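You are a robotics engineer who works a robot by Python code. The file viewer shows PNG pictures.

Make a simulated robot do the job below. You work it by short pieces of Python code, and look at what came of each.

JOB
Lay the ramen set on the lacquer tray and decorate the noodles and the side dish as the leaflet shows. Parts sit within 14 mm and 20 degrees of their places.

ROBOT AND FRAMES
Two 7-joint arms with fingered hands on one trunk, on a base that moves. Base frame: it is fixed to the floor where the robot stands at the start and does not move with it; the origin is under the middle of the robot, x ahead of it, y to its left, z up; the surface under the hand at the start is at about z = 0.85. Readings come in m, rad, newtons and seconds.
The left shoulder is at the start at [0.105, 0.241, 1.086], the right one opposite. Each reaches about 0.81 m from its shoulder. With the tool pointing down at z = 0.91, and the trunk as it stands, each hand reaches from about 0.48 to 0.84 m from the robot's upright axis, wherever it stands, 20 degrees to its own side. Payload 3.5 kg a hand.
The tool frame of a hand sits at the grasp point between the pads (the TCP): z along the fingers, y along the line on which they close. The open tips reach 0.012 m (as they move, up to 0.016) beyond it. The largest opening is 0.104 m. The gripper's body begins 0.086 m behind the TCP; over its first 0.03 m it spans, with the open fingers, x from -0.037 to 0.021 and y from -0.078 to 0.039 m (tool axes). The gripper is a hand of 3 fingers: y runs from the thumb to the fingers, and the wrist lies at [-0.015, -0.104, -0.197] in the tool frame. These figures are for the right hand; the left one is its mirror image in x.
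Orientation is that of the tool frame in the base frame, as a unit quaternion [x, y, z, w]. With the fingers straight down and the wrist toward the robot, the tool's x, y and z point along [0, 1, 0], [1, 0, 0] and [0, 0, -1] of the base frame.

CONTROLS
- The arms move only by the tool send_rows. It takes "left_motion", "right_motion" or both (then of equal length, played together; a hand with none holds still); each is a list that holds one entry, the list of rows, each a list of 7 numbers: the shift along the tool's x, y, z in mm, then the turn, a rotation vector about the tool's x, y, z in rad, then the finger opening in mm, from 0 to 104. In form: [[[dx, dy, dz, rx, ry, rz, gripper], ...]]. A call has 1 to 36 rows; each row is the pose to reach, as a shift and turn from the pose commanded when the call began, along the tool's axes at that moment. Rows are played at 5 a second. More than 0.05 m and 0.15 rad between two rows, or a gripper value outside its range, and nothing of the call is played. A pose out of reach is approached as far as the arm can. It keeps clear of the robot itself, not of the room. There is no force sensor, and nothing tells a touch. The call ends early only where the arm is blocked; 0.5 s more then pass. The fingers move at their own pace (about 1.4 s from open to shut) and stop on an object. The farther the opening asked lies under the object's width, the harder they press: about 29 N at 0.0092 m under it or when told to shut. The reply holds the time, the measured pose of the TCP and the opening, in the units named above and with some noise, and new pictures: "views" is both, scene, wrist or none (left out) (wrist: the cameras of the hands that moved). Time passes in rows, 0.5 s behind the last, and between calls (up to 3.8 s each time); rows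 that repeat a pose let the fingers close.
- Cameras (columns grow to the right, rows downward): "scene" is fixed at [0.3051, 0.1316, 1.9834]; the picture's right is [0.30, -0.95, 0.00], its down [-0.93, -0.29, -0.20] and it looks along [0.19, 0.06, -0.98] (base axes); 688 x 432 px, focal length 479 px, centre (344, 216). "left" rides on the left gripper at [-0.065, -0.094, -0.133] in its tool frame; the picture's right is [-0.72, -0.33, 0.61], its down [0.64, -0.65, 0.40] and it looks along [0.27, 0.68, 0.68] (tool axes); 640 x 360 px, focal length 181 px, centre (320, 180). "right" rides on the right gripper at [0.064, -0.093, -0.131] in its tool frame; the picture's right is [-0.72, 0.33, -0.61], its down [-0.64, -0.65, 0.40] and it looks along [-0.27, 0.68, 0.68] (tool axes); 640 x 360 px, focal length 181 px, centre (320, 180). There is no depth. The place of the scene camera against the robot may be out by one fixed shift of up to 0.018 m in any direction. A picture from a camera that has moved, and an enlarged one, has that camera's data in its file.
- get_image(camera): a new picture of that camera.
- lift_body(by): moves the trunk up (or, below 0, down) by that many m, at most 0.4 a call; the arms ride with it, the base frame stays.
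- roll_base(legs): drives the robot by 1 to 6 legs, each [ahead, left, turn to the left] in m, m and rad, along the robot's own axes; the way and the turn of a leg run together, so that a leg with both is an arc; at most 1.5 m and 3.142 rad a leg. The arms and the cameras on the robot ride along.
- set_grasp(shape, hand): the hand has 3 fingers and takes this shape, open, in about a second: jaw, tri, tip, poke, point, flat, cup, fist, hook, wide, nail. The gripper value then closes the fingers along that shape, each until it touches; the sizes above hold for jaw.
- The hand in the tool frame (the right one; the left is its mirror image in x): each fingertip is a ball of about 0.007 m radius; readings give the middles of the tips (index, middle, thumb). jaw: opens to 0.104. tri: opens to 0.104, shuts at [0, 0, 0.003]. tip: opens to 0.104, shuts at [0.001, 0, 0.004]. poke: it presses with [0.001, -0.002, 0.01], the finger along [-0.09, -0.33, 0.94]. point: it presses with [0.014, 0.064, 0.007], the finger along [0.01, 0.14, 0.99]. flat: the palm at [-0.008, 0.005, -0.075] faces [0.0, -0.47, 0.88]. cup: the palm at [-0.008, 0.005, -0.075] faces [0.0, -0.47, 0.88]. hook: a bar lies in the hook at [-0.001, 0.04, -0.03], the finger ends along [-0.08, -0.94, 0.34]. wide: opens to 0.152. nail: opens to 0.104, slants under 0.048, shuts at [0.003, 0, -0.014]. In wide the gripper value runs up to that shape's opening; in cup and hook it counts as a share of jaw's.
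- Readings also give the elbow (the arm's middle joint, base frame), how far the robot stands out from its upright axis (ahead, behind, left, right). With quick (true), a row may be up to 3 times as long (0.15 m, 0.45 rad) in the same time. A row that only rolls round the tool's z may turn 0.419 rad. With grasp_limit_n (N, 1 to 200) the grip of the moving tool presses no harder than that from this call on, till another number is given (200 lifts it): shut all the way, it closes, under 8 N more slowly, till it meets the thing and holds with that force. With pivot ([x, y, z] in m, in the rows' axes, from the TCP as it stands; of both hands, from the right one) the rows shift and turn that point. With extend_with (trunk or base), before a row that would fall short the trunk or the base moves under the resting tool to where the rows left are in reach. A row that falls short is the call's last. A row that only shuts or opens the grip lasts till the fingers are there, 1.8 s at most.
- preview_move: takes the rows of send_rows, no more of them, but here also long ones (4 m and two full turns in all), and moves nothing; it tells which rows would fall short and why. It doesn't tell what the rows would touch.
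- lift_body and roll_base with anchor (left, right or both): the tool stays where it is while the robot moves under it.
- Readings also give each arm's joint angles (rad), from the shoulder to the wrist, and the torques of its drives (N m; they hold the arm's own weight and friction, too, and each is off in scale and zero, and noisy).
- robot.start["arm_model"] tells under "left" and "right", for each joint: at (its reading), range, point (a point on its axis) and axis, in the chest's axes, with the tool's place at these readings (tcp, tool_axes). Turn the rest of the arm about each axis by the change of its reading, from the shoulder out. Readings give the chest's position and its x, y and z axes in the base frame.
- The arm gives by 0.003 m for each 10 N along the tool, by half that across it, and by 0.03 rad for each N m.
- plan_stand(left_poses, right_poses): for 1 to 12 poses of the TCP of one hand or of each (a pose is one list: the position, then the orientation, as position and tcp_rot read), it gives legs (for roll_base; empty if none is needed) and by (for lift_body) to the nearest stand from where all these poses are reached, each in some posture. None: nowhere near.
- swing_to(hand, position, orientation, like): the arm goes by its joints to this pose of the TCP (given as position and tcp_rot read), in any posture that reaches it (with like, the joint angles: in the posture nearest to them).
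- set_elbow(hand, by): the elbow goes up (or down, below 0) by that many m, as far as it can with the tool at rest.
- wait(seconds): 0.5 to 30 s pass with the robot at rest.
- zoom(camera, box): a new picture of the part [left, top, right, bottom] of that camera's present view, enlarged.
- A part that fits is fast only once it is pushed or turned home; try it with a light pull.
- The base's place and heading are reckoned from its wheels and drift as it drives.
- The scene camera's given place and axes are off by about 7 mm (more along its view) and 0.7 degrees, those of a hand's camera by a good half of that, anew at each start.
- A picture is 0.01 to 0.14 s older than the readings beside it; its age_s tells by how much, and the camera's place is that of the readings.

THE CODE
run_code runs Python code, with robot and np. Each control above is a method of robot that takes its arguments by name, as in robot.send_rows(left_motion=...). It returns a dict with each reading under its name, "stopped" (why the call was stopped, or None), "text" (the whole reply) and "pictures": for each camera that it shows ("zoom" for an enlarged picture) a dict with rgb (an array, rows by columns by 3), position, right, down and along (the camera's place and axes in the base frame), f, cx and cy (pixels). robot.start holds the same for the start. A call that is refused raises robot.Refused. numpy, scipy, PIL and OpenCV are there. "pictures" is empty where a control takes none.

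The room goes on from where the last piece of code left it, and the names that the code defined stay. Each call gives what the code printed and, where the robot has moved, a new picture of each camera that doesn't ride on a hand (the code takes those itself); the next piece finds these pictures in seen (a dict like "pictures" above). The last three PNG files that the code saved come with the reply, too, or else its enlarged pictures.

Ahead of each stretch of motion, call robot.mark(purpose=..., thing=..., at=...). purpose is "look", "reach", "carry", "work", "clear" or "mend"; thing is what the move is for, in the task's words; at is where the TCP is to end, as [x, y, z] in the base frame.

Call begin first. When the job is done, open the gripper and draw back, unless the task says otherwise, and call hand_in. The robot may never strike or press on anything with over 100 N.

Request:
begin()

```text
The code runs in /workdir/runs/start0.
time_s: 0.0
left_position: [0.4491, 0.2857, 1.1707]
left_tcp_rot: [0.707, 0.707, 0.0, 0.0]
left_width: 0.1034
left_shape: jaw
left_fingertips: [[-0.0058, 0.0585, 0.003], [0.0098, 0.0587, 0.0041], [0.0004, -0.0591, 0.0019]]
left_joint angles: [2.161, 0.99, -0.911, 1.944, 1.566, -2.011, 0.901]
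left_joint torques: [8.83, -2.06, 3.74, -2.03, -0.36, 0.41, 0.0]
left_elbow: [0.2723, 0.4815, 1.1663]
right_position: [0.4359, -0.1913, 1.1694]
right_tcp_rot: [0.707, 0.707, 0.0, 0.0]
right_width: 0.1038
right_shape: jaw
right_fingertips: [[0.0056, 0.0581, 0.0025], [-0.0114, 0.0589, 0.0042], [0.0001, -0.0593, 0.0028]]
right_joint angles: [2.257, 0.763, -1.014, 1.997, 1.611, -2.011, 1.203]
right_joint torques: [7.6, -1.67, 4.12, -2.36, -0.4, 0.22, 0.12]
right_elbow: [0.3078, -0.4289, 1.1992]
trunk travel left (down, up): [-0.185, 0.569]
robot x, y, heading: [-0.0004, 0.0021, 0.001]
stands out: [0.525, 0.24, 0.556, 0.504]
chest position: [0.0865, -0.0007, 1.0904]
chest axes: [[0.9713, 0.0, -0.2378], [0.0, 1.0, 0.0], [0.2378, 0.0, 0.9713]]
at 0 s; pictures: scene
```

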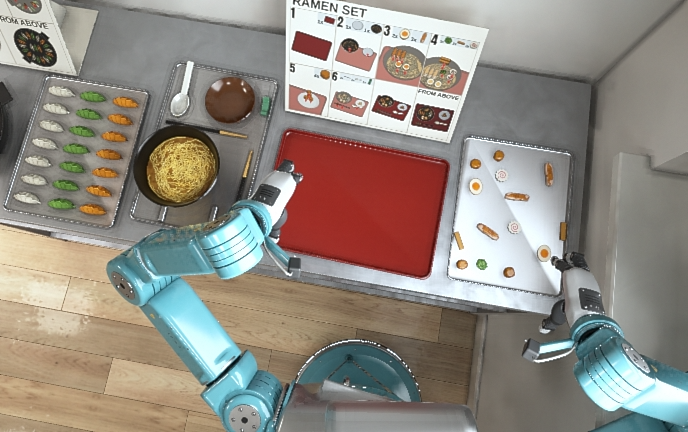

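```python
from PIL import Image
print(robot.start.keys())
print({k:v for k,v in robot.start['pictures']['scene'].items() if k!='rgb'})
print(robot.start['arm_model'])
def sv(p,name,scale=1):
    im=Image.fromarray(p['rgb'] if isinstance(p,dict) else p)
    if scale!=1: im=im.resize((int(im.width*scale),int(im.height*scale)),Image.LANCZOS)
    im.save(name)
z1=robot.zoom(camera='scene',box=[275,0,495,145])
print(z1['text'])
print({k:v for k,v in z1['pictures']['zoom'].items() if k!='rgb'}, z1['pictures']['zoom']['rgb'].shape)
sv(z1['pictures']['zoom'],'leaflet.png',2)
```

```text
dict_keys(['stopped', 'text', 'time_s', 'left_position', 'left_tcp_rot', 'left_width', 'left_shape', 'left_fingertips', 'left_joint angles', 'left_joint torques', 'left_elbow', 'right_position', 'right_tcp_rot', 'right_width', 'right_shape', 'right_fingertips', 'right_joint angles', 'right_joint torques', 'right_elbow', 'trunk travel left (down, up)', 'robot x, y, heading', 'stands out', 'chest position', 'chest axes', 'pictures', 'arm_model'])
{'position': array([0.3051, 0.1316, 1.9834]), 'right': array([ 0.3001, -0.9539,  0.    ]), 'down': array([-0.9343, -0.2939, -0.2019]), 'along': array([ 0.1926,  0.0606, -0.9794]), 'f': 479.3, 'cx': 344.0, 'cy': 216.0, 'age_s': 0.029}
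{'left': {'at': [2.16142, 0.98943, -0.91124, 1.94517, 1.56573, -2.0101, 0.90076], 'range': [[-1.15192, 2.96706], [-0.40143, 2.56563], [-2.56563, 2.56563], [0.03491, 2.51327], [-2.86234, 2.86234], [-2.00713, 2.00713], [-3.00197, 3.00197]], 'point': [[0.02, 0.1735, 0.0], [0.02, 0.2405, 0.0], [0.0613, 0.3161, 0.0277], [0.1635, 0.4801, 0.1174], [0.1802, 0.4347, 0.1976], [0.1852, 0.3004, 0.3309], [0.2278, 0.3004, 0.2961]], 'axis': [[0.0, -1.0, 0.0], [-0.5569, 0.0, 0.8306], [-0.4561, -0.8357, -0.3058], [0.8655, -0.3365, -0.3711], [-0.0261, 0.7095, -0.7042], [-0.4959, -0.6209, -0.6071], [-0.7745, 0.0, 0.6326]], 'slides': [False, False, False, False, False, False, False], 'tcp': [0.3335, 0.2853, 0.1641], 'tool_axes': [[0.0001, 1.0, 0.0], [0.9713, -0.0001, 0.2378], [0.2378, 0.0, -0.9713]]}, 'right': {'at': [2.25689, 0.76323, -1.01351, 1.99735, 1.61024, -2.00992, 1.20218], 'range': [[-1.15192, 2.96706], [-0.40143, 2.56563], [-2.56563, 2.56563], [0.03491, 2.51327], [-2.86234, 2.86234], [-2.00713, 2.00713], [-3.00197, 3.00197]], 'point': [[0.02, -0.1735, 0.0], [0.02, -0.2405, 0.0], [0.0706, -0.3031, 0.0414], [0.192, -0.4314, 0.1605], [0.1971, -0.367, 0.2282], [0.1738, -0.2071, 0.327], [0.2164, -0.2071, 0.2922]], 'axis': [[0.0, -1.0, 0.0], [0.6335, 0.0, -0.7737], [0.5591, -0.6913, 0.4578], [-0.8206, -0.3821, 0.425], [-0.123, 0.8443, 0.5216], [0.5902, -0.3603, 0.7224], [0.7745, 0.0, -0.6326]], 'slides': [False, False, False, False, False, False, False], 'tcp': [0.3222, -0.192, 0.1602], 'tool_axes': [[0.0, 1.0, 0.0], [0.9713, 0.0, 0.2378], [0.2378, 0.0, -0.9713]]}}
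2.98 times; it has an f, cx and cy of its own
{'position': array([0.3051, 0.1316, 1.9834]), 'right': array([ 0.3001, -0.9539,  0.    ]), 'down': array([-0.9343, -0.2939, -0.2019]), 'along': array([ 0.1926,  0.0606, -0.9794]), 'f': 1428.0, 'cx': 221.8, 'cy': 643.5, 'age_s': 0.029} (432, 688, 3)
at 0 s; pictures: leaflet.png
```

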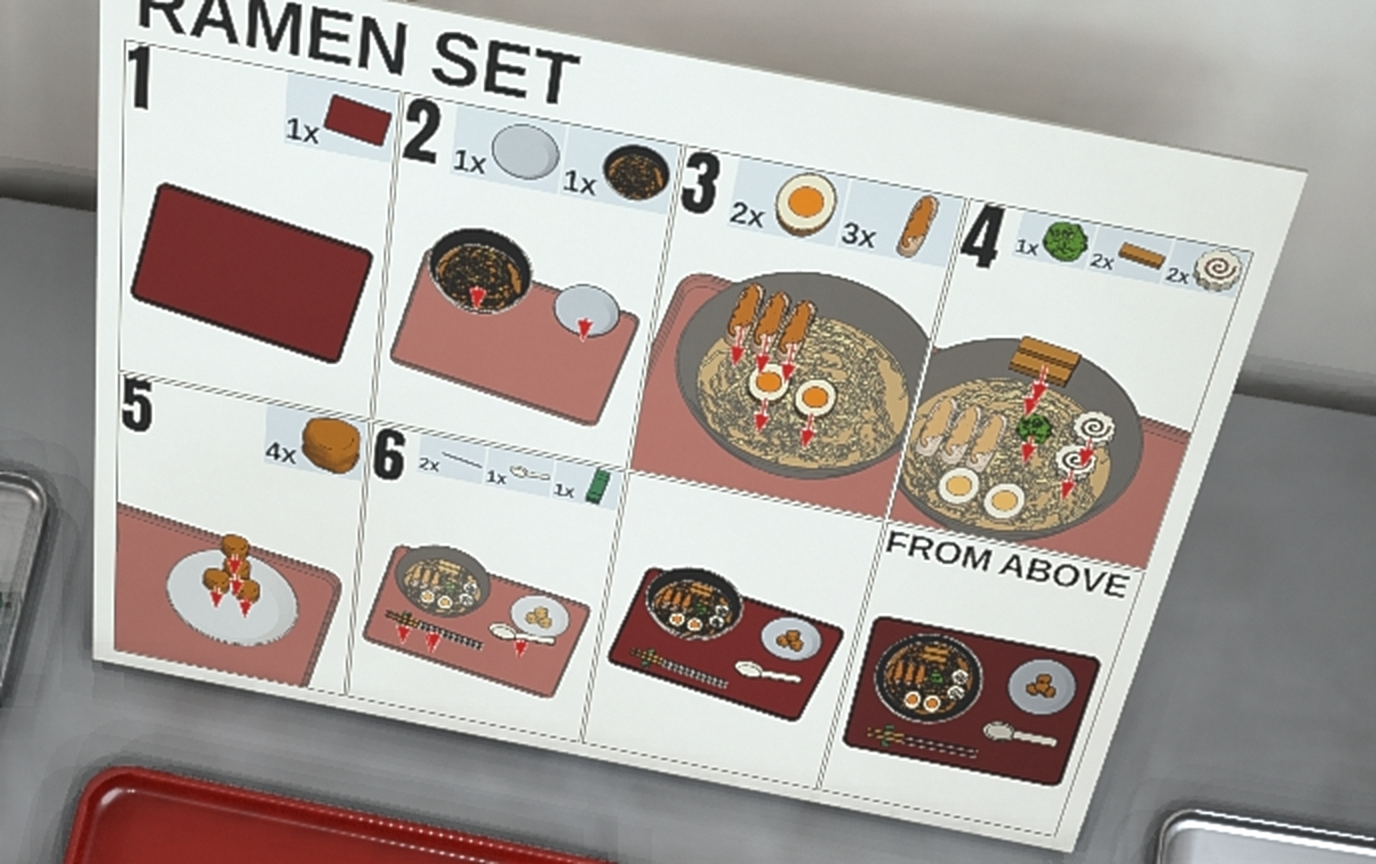

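```python
def zoom(box,name,cam='scene',scale=2):
    z=robot.zoom(camera=cam,box=box)['pictures']['zoom']
    sv(z,name,scale); return z
za=zoom([400,85,470,135],'a.png')
zb=zoom([375,20,490,92],'b.png')
zc=zoom([285,55,400,127],'c.png')
```

```text
at 0 s; pictures: a.png, b.png, c.png
```

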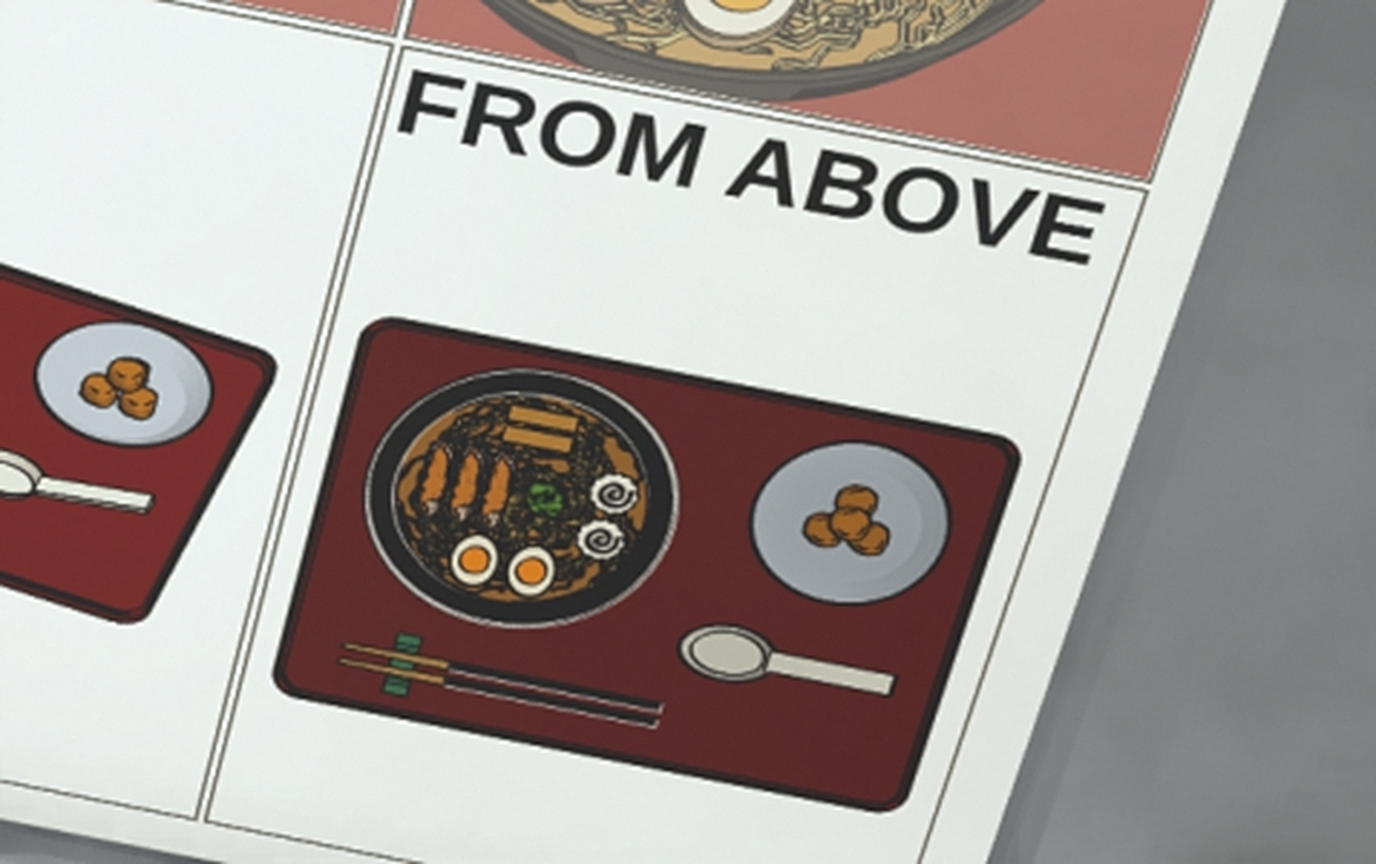

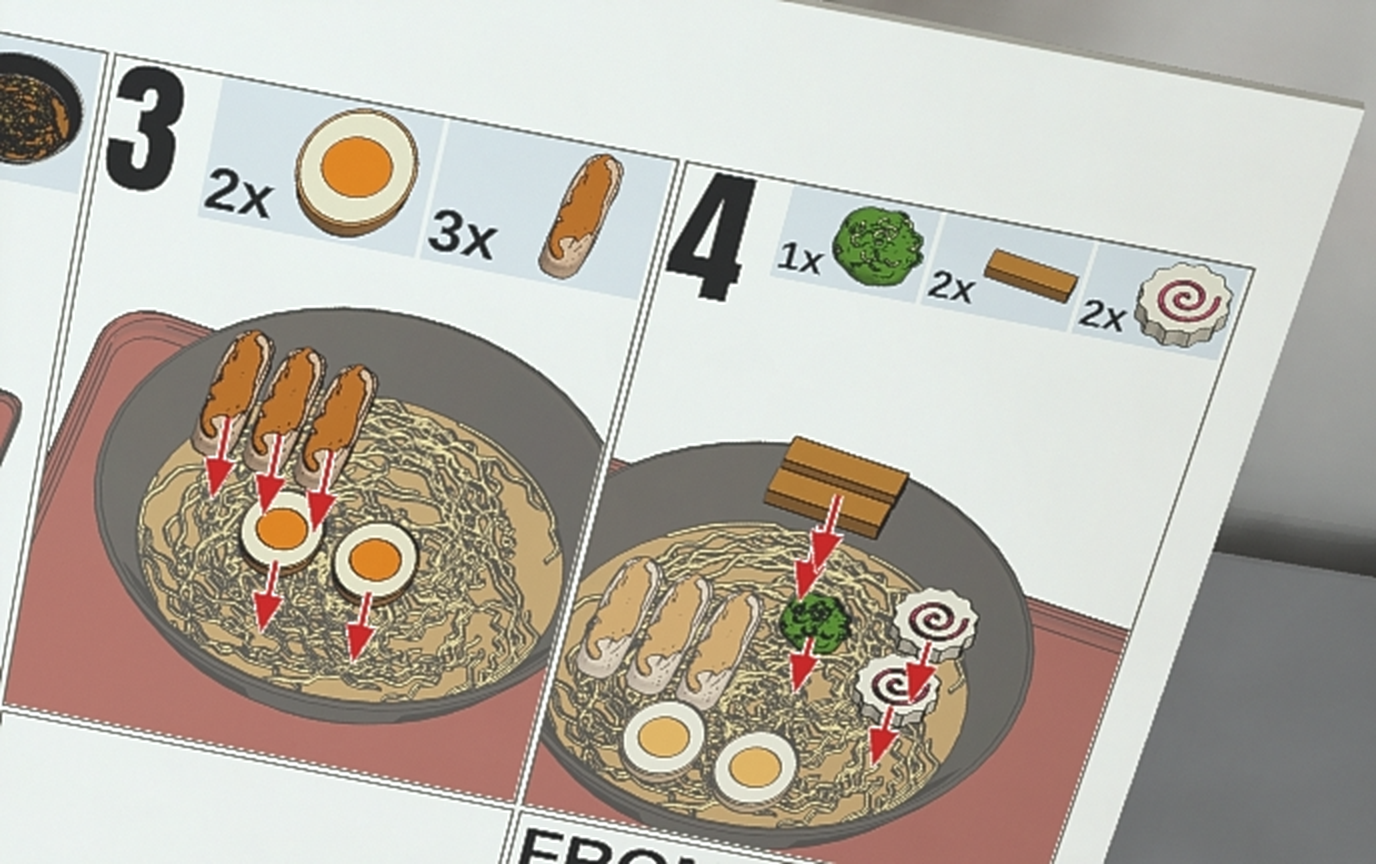

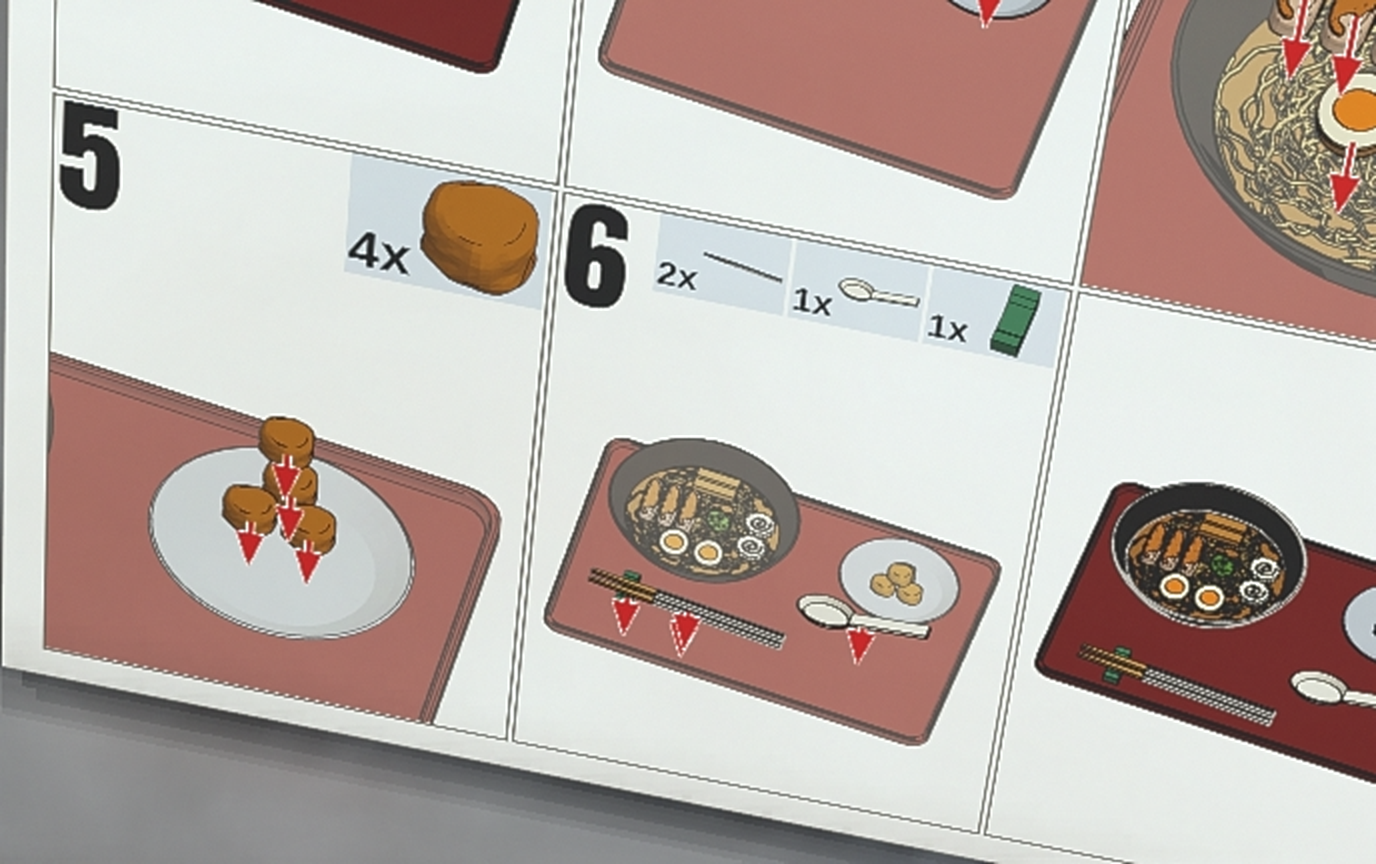

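```python
zd=zoom([110,50,300,235],'a.png')
ze=zoom([435,125,585,305],'b.png')
zf=zoom([255,115,465,290],'c.png')
```

```text
at 0 s; pictures: a.png, b.png, c.png
```

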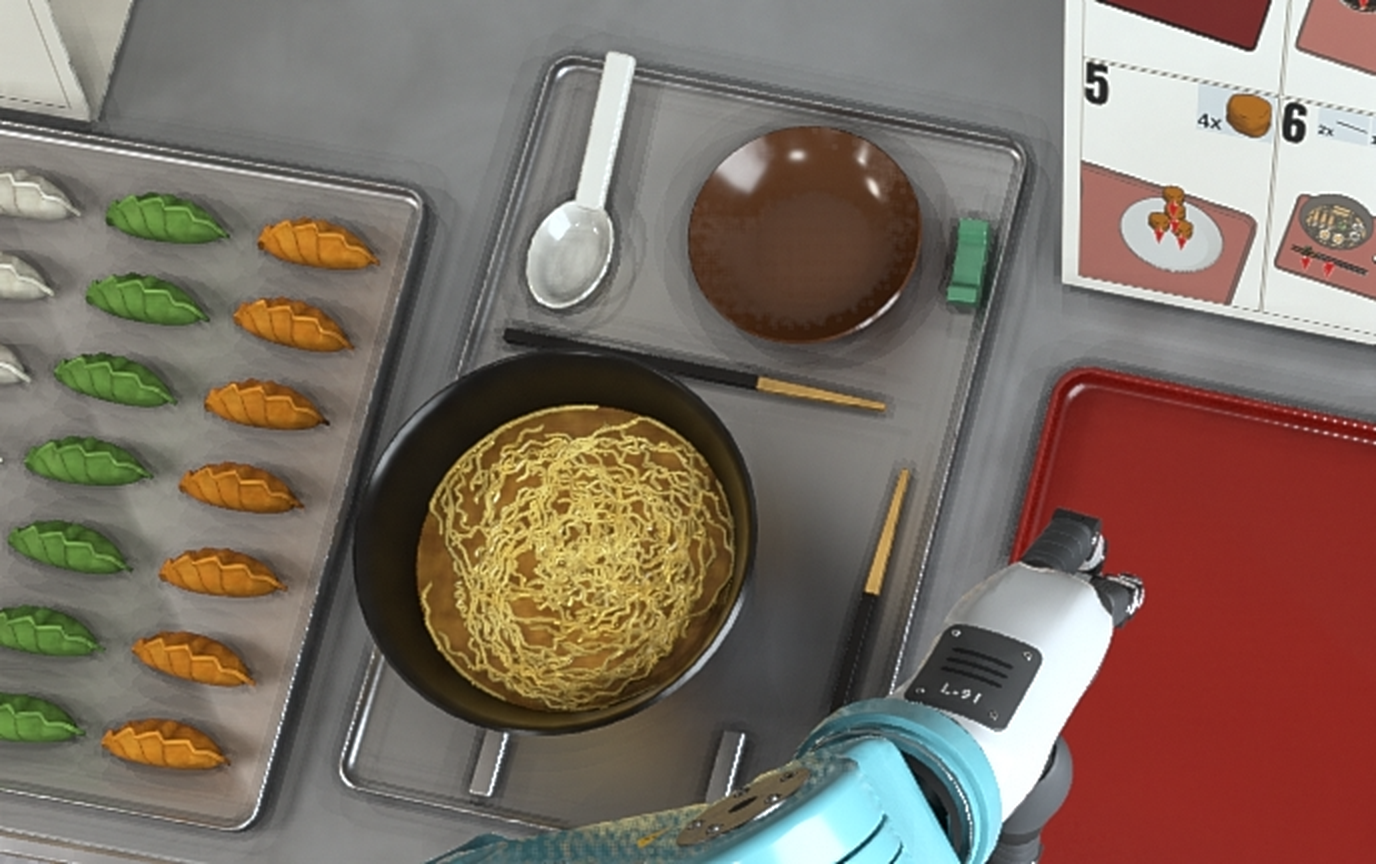

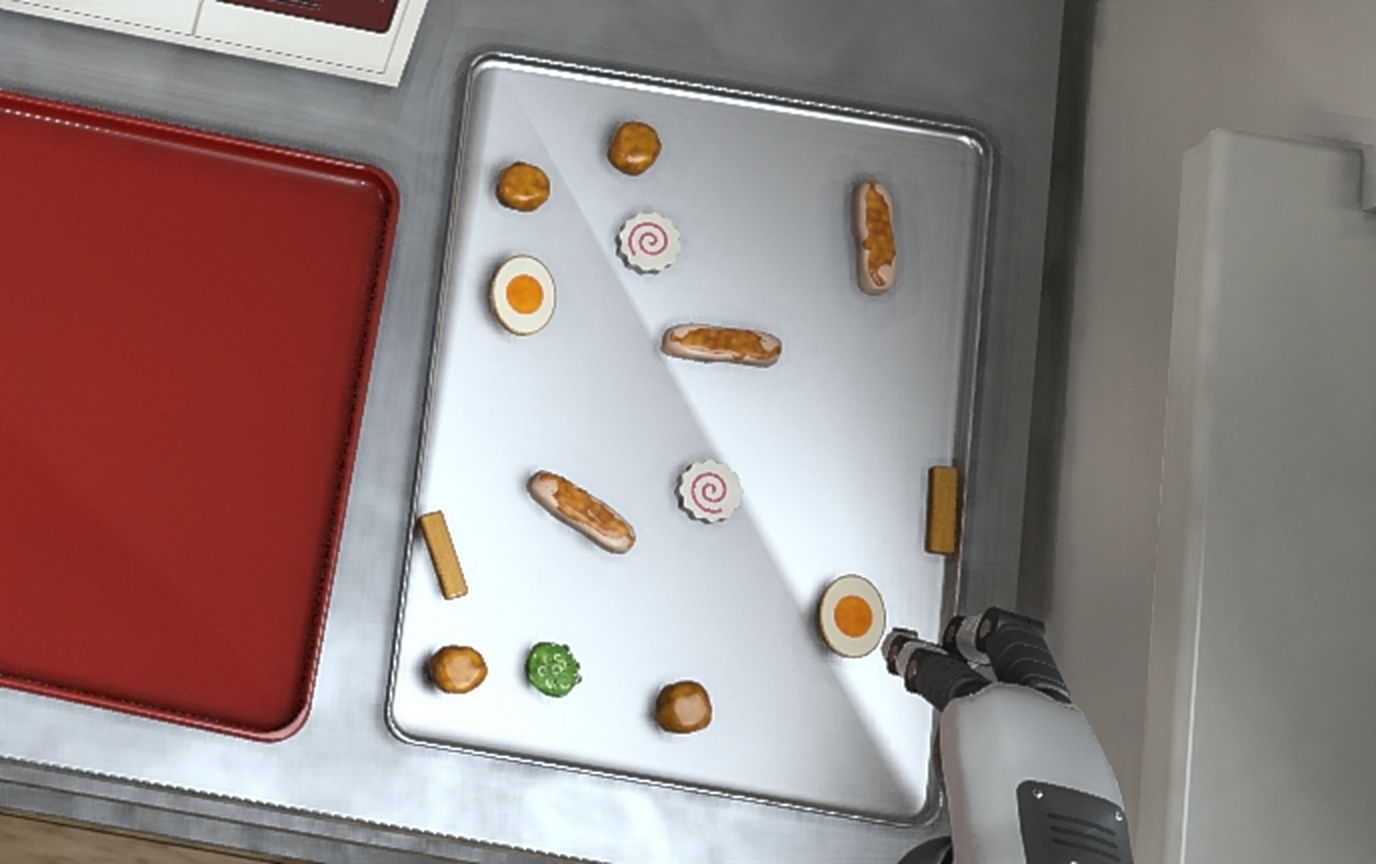

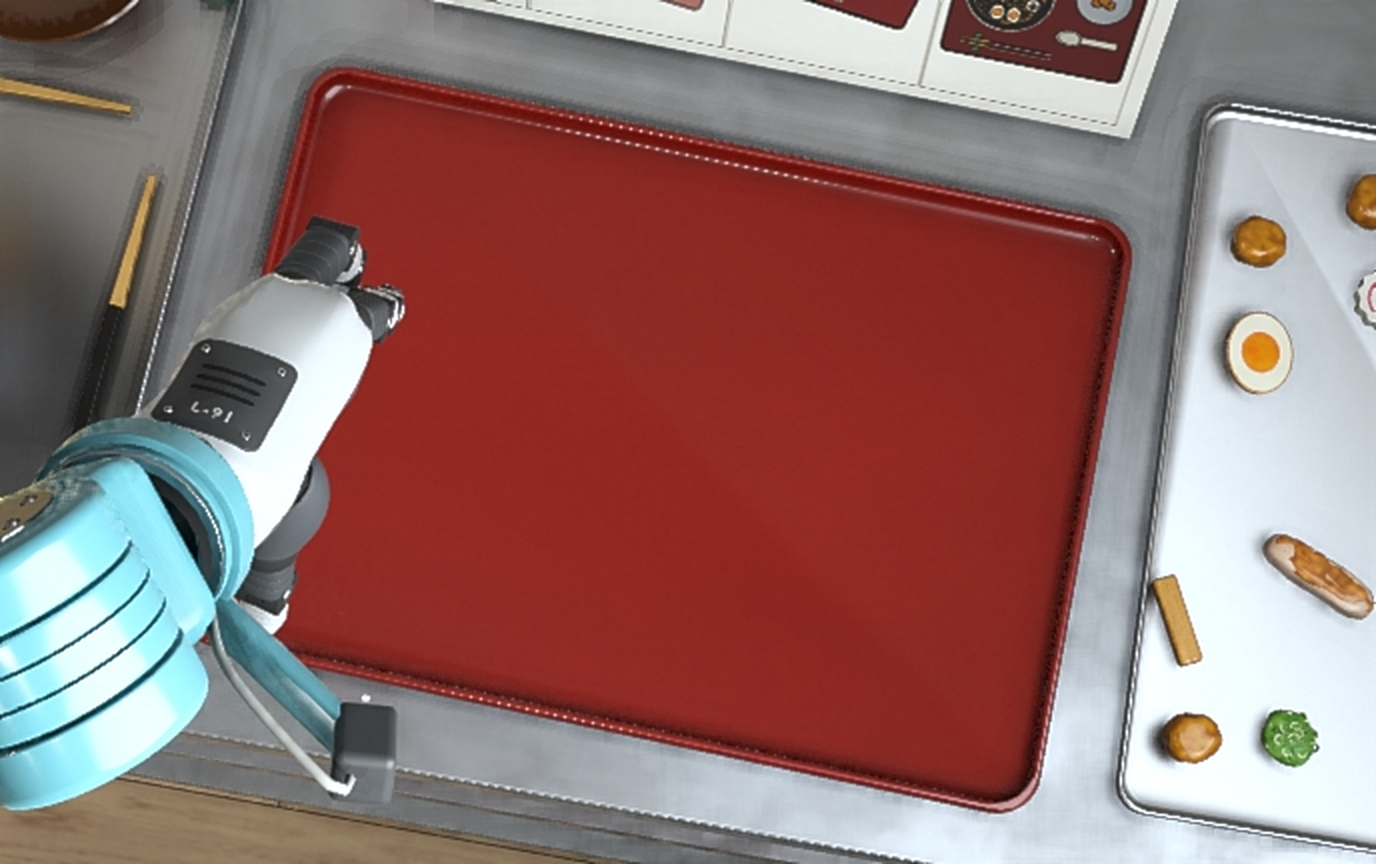

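```python
L=robot.get_image(camera='left')['pictures']['left']; R=robot.get_image(camera='right')['pictures']['right']
sv(L,'a.png',2); sv(R,'b.png',2)
for p in (L,R): print({k:v for k,v in p.items() if k!='rgb'})
zg=zoom([100,170,300,290],'c.png')
```

```text
{'position': array([0.3542, 0.221 , 1.3025]), 'right': array([-0.3274, -0.7191, -0.613 ]), 'down': array([-0.6522,  0.6414, -0.4041]), 'along': array([ 0.6837,  0.2675, -0.6789]), 'f': 181.2, 'cx': 320.0, 'cy': 180.0, 'age_s': 0.047}
{'position': array([ 0.3431, -0.1276,  1.2999]), 'right': array([ 0.3264, -0.719 ,  0.6136]), 'down': array([-0.6532, -0.6408, -0.4034]), 'along': array([ 0.6833, -0.2692, -0.6788]), 'f': 181.2, 'cx': 320.0, 'cy': 180.0, 'age_s': 0.032}
at 0 s; pictures: a.png, b.png, c.png
```

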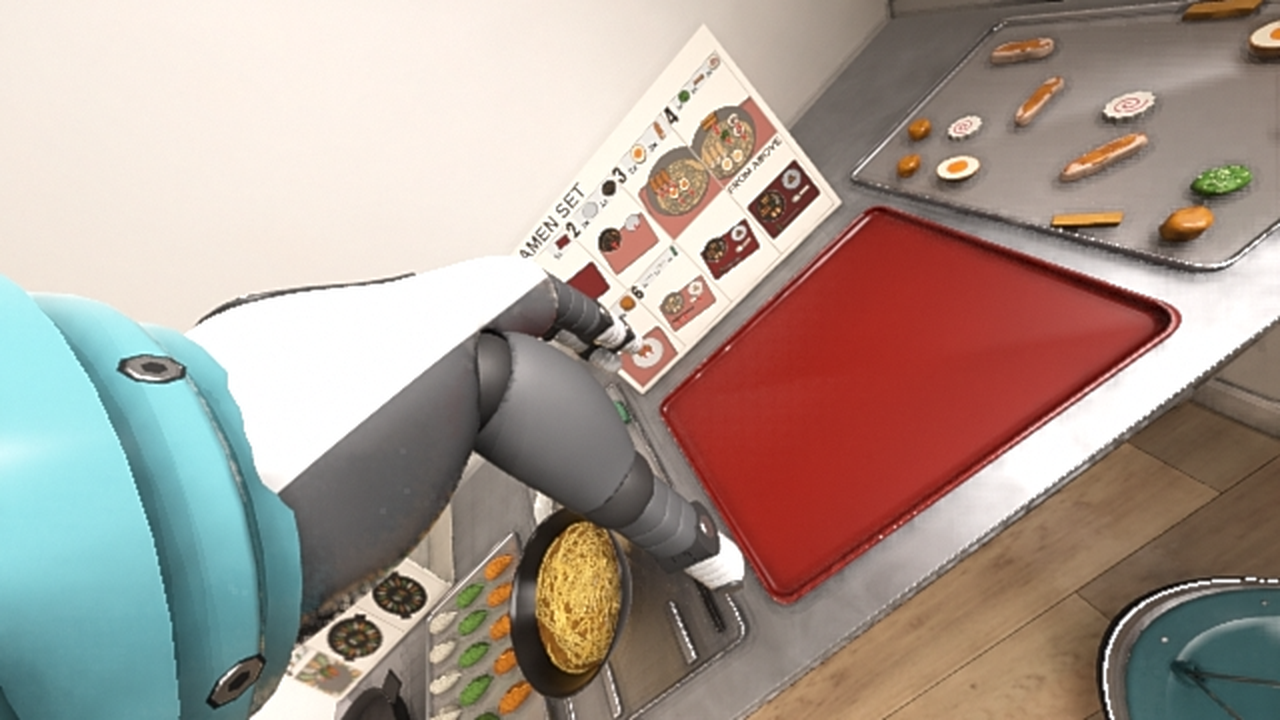

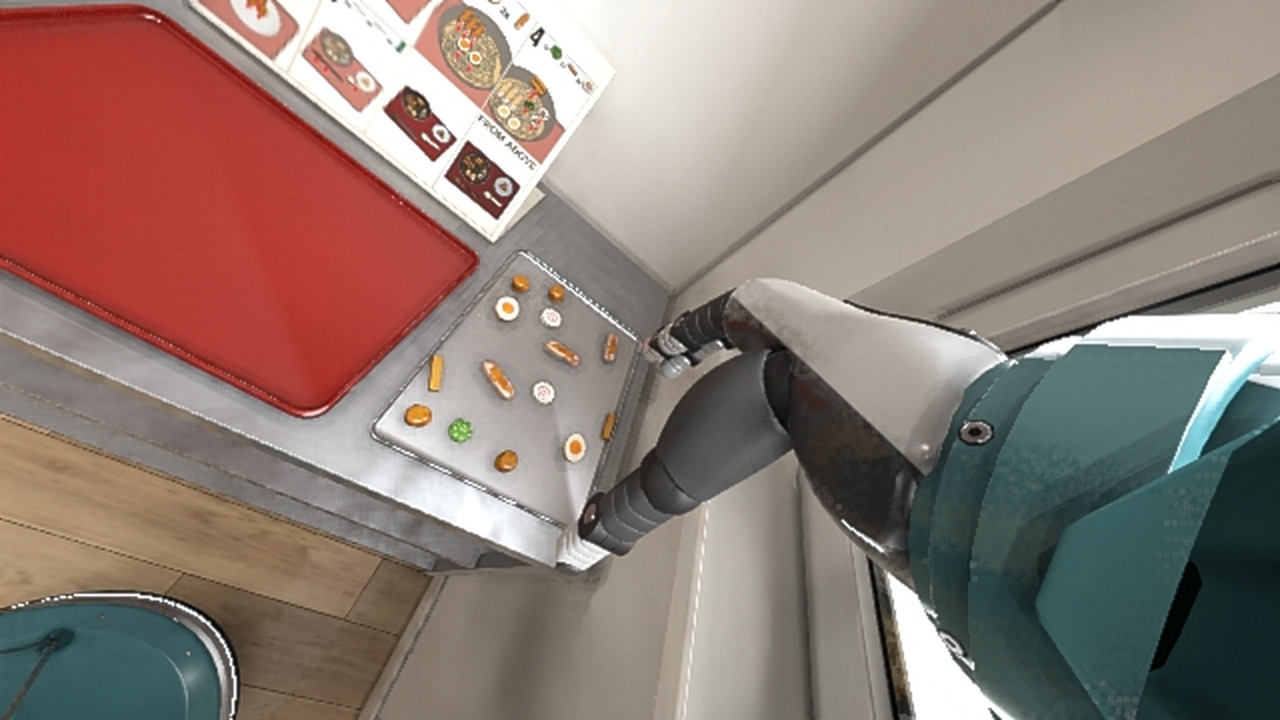

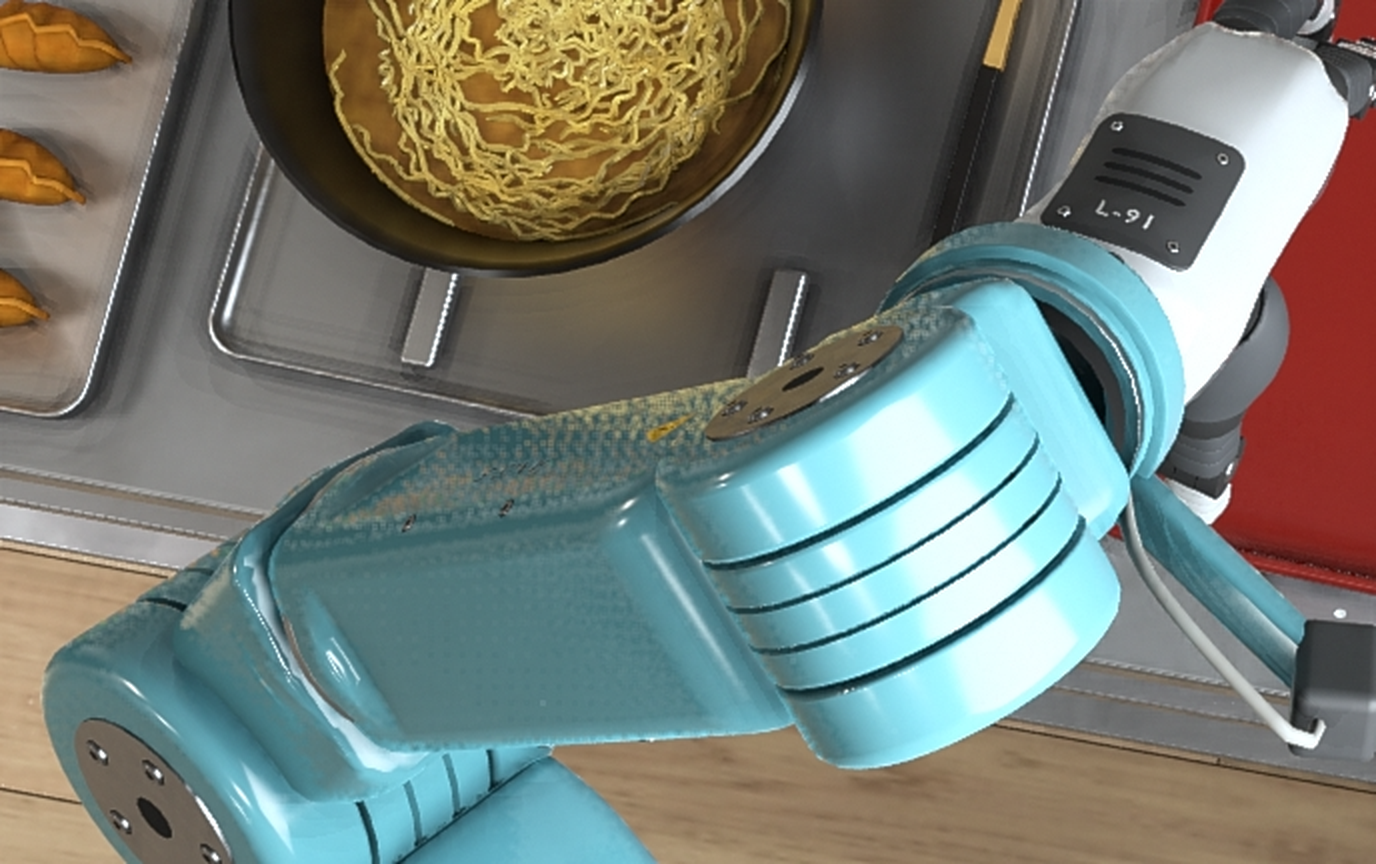

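```python
from scipy.spatial.transform import Rotation as Rot
def ray(p,u,v):
    d=np.array(p['along'])+np.array(p['right'])*(u-p['cx'])/p['f']+np.array(p['down'])*(v-p['cy'])/p['f']
    return np.array(p['position']),d/np.linalg.norm(d)
def onz(p,u,v,z):
    o,d=ray(p,u,v); return o+d*(z-o[2])/d[2]
def proj(p,X):
    d=np.asarray(X)-p['position']; w=d@p['along']
    return np.stack([p['cx']+p['f']*(d@p['right'])/w, p['cy']+p['f']*(d@p['down'])/w],-1)
def tri(rays):
    A=np.zeros((3,3));b=np.zeros(3)
    for o,d in rays:
        M=np.eye(3)-np.outer(d,d);A+=M;b+=M@o
    X=np.linalg.solve(A,b)
    return X,[float(np.linalg.norm(np.cross(X-o,d))) for o,d in rays]
np.set_printoptions(precision=4,suppress=True,linewidth=160)
L0,R0=L,R
zL1=zoom([235,220,405,360],'a.png','left')
zL2=zoom([415,0,640,145],'b.png','left')
zR1=zoom([170,115,350,275],'c.png','right')
for p in (zL1,zL2,zR1): print(p['rgb'].shape,p['f'],p['cx'],p['cy'])
```

```text
(360, 640, 3) 466.0 320.0 -102.9
(360, 640, 3) 450.0 -154.5 446.9
(360, 640, 3) 407.8 455.0 146.2
at 0 s; pictures: a.png, b.png, c.png
```

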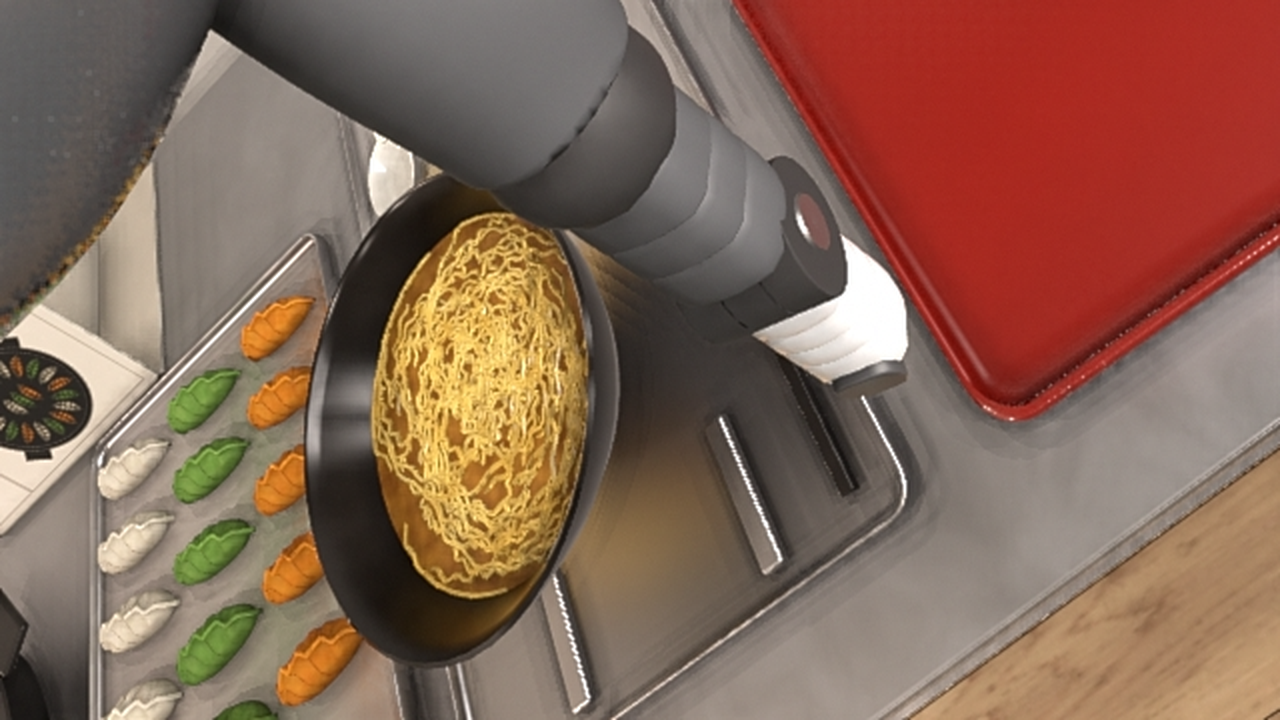

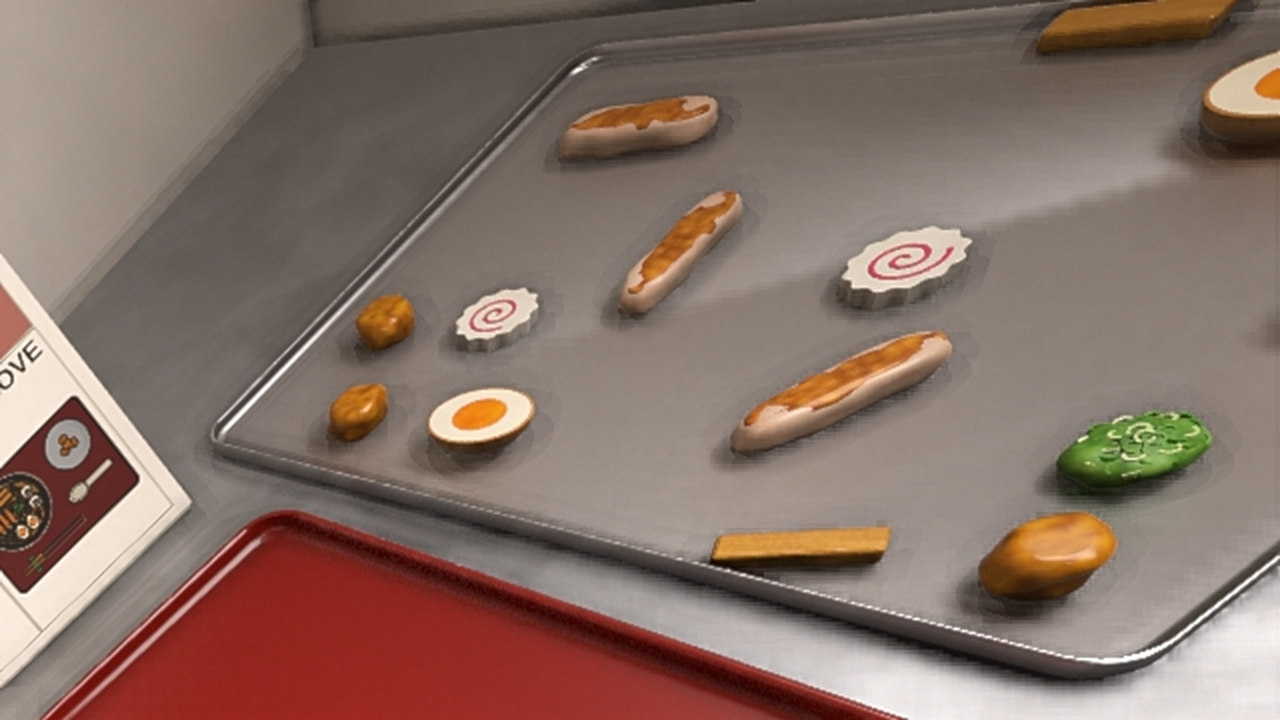

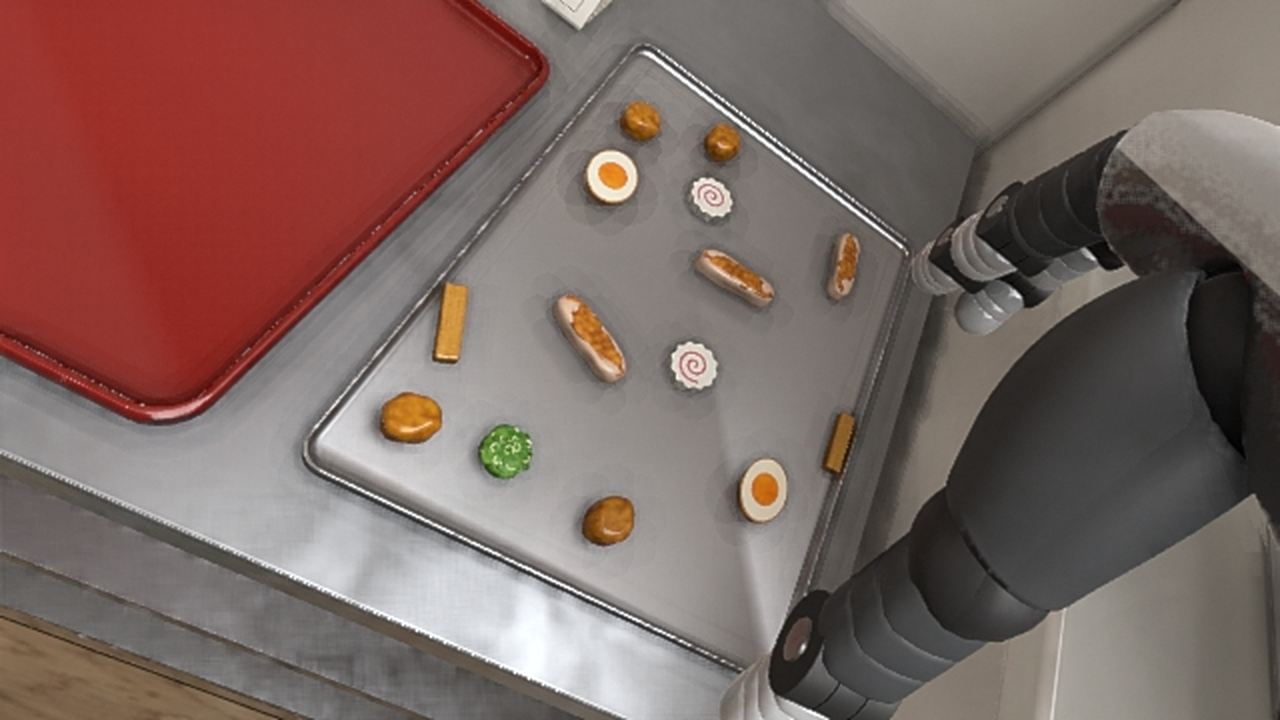

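```python
def r2(p,u,v): return ray(p,u/2,v/2)
F={'egg1':[(ze,524,294),(zL2,481,414),(zR1,612,176)],
'nar1':[(ze,649,241),(zL2,497,316),(zR1,711,197)],
'nar2':[(ze,710,490),(zL2,906,261),(zR1,694,365)],
'egg2':[(ze,853,616),(zR1,764,489)],
'scal':[(ze,553,668),(zL2,1137,440),(zR1,506,450)]}
for k,o in F.items():
    print(k,'all',tri([r2(*a) for a in o]))
    if len(o)==3:
        print('   hands',tri([r2(*a) for a in o[1:]]),'sc+R',tri([r2(*o[0]),r2(*o[2])]),'sc+L',tri([r2(*o[0]),r2(*o[1])]))
def o2(p,u,v,z): return onz(p,u/2,v/2,z)
for uv in [(312,65),(1135,218),(1030,815)]: print(o2(zf,*uv,0.865))
for uv in [(470,48),(997,125),(937,832),(383,738)]: print(o2(ze,*uv,0.86))
for uv in [(555,540),(805,234),(970,262),(570,255),(621,55),(505,336),(886,408),(906,468)]: print(uv,o2(zd,*uv,0.86))
```

```text
egg1 all (array([ 0.6848, -0.0843,  0.8635]), [0.006890354874316575, 0.0059819423803260515, 0.0019739040831951086])
   hands (array([ 0.6767, -0.0844,  0.8696]), [0.0007364466201516219, 0.0007364466201517025]) sc+R (array([ 0.6957, -0.083 ,  0.8475]), [0.0011765607430660196, 0.0011765607430661682]) sc+L (array([ 0.6853, -0.0845,  0.8645]), [0.006372273918480863, 0.006372273918480666])
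nar1 all (array([ 0.7336, -0.1395,  0.8543]), [0.007184531599136638, 0.006484241845922872, 0.002332387176620205])
   hands (array([ 0.7234, -0.1381,  0.8618]), [0.0007541713752683187, 0.0007541713752683237]) sc+R (array([ 0.7464, -0.1397,  0.8374]), [0.0010608283015846574, 0.0010608283015847617]) sc+L (array([ 0.7347, -0.1404,  0.8545]), [0.006736386205475877, 0.006736386205475816])
nar2 all (array([ 0.6157, -0.197 ,  0.8576]), [0.007267083968597877, 0.0068678626901642935, 0.001165728702077469])
   hands (array([ 0.6084, -0.1949,  0.8634]), [0.0023240066109202415, 0.002324006610920287]) sc+R (array([ 0.6284, -0.2004,  0.8363]), [0.0010847497343336732, 0.0010847497343336593]) sc+L (array([ 0.6165, -0.198 ,  0.8567]), [0.007037227944366555, 0.007037227944366668])
egg2 all (array([ 0.5872, -0.2827,  0.8379]), [0.0012454489490075515, 0.0012454489490075027])
scal all (array([ 0.5065, -0.1427,  0.8628]), [0.0061963245313162935, 0.005796637321686567, 0.0004105531065358137])
   hands (array([ 0.5025, -0.1426,  0.8653]), [0.002464560965544236, 0.002464560965544346]) sc+R (array([ 0.5147, -0.1446,  0.8434]), [0.0017841717439475808, 0.0017841717439474915]) sc+L (array([ 0.5065, -0.1423,  0.8636]), [0.005993280222706352, 0.005993280222706361])
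[0.6921 0.4095 0.865 ]
[ 0.7383 -0.0049  0.865 ]
[ 0.4396 -0.0333  0.865 ]
[ 0.8114 -0.0226  0.86  ]
[ 0.852  -0.2909  0.86  ]
[ 0.4918 -0.3376  0.86  ]
[ 0.4552 -0.0714  0.86  ]
(555, 540) [0.5231 0.6297 0.86  ]
(805, 234) [0.7242 0.5643 0.86  ]
(970, 262) [0.7356 0.4741 0.86  ]
(570, 255) [0.6748 0.6808 0.86  ]
(621, 55) [0.7931 0.6972 0.86  ]
(505, 336) [0.6211 0.6969 0.86  ]
(886, 408) [0.6439 0.4891 0.86  ]
(906, 468) [0.6156 0.4677 0.86  ]
at 0 s; pictures: none, as the robot has not moved
```

```python
import cv2
from scipy import ndimage as ndi
def fit_quad(mask,approx,band=6,trim=0.15):
    # mask: bool; approx: 4 corners; fit lines to the contour
    cs,_=cv2.findContours(mask.astype(np.uint8),cv2.RETR_EXTERNAL,cv2.CHAIN_APPROX_NONE)
    P=np.vstack([c[:,0] for c in cs]).astype(float)+0.5
    lines=[]
    for i in range(4):
        a=np.array(approx[i],float);b=np.array(approx[(i+1)%4],float);d=b-a;l=np.linalg.norm(d);d/=l;n=np.array([-d[1],d[0]])
        s=(P-a)@d/l;t=(P-a)@n
        Q=P[(s>trim)&(s<1-trim)&(abs(t)<band)]
        vx,vy,x0,y0=cv2.fitLine(Q.astype(np.float32),cv2.DIST_HUBER,0,0.01,0.01).ravel()
        lines.append(np.cross([x0,y0,1],[x0+vx,y0+vy,1]))
    C=[]
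    for i in range(4):
        c=np.cross(lines[i-1],lines[i]);C.append(c[:2]/c[2])
    return np.array(C)
big=cv2.resize(za['rgb'],None,fx=2,fy=2,interpolation=cv2.INTER_CUBIC)
m=big.astype(int).sum(2)<400
lab,n=ndi.label(m); m=ndi.binary_fill_holes(lab==lab[600,320])
Cq=fit_quad(m,[(365,312),(1027,440),(900,817),(268,692)],band=12)
print(Cq)
S=3.2;W,H=420,300
Hm=cv2.getPerspectiveTransform(Cq.astype(np.float32),np.float32([[0,0],[W*S,0],[W*S,H*S],[0,H*S]]))
rect=cv2.warpPerspective(big,Hm,(int(W*S),int(H*S)),flags=cv2.INTER_CUBIC)
sv(rect,'a.png')
zw=zoom([440,40,688,432],'b.png')
zR2=zoom([300,0,640,360],'c.png','right')
```

```text
[[ 366.105   311.8952]
 [1027.6906  441.0156]
 [ 901.3688  817.4847]
 [ 267.6966  692.2327]]
at 0 s; pictures: a.png, b.png, c.png
```

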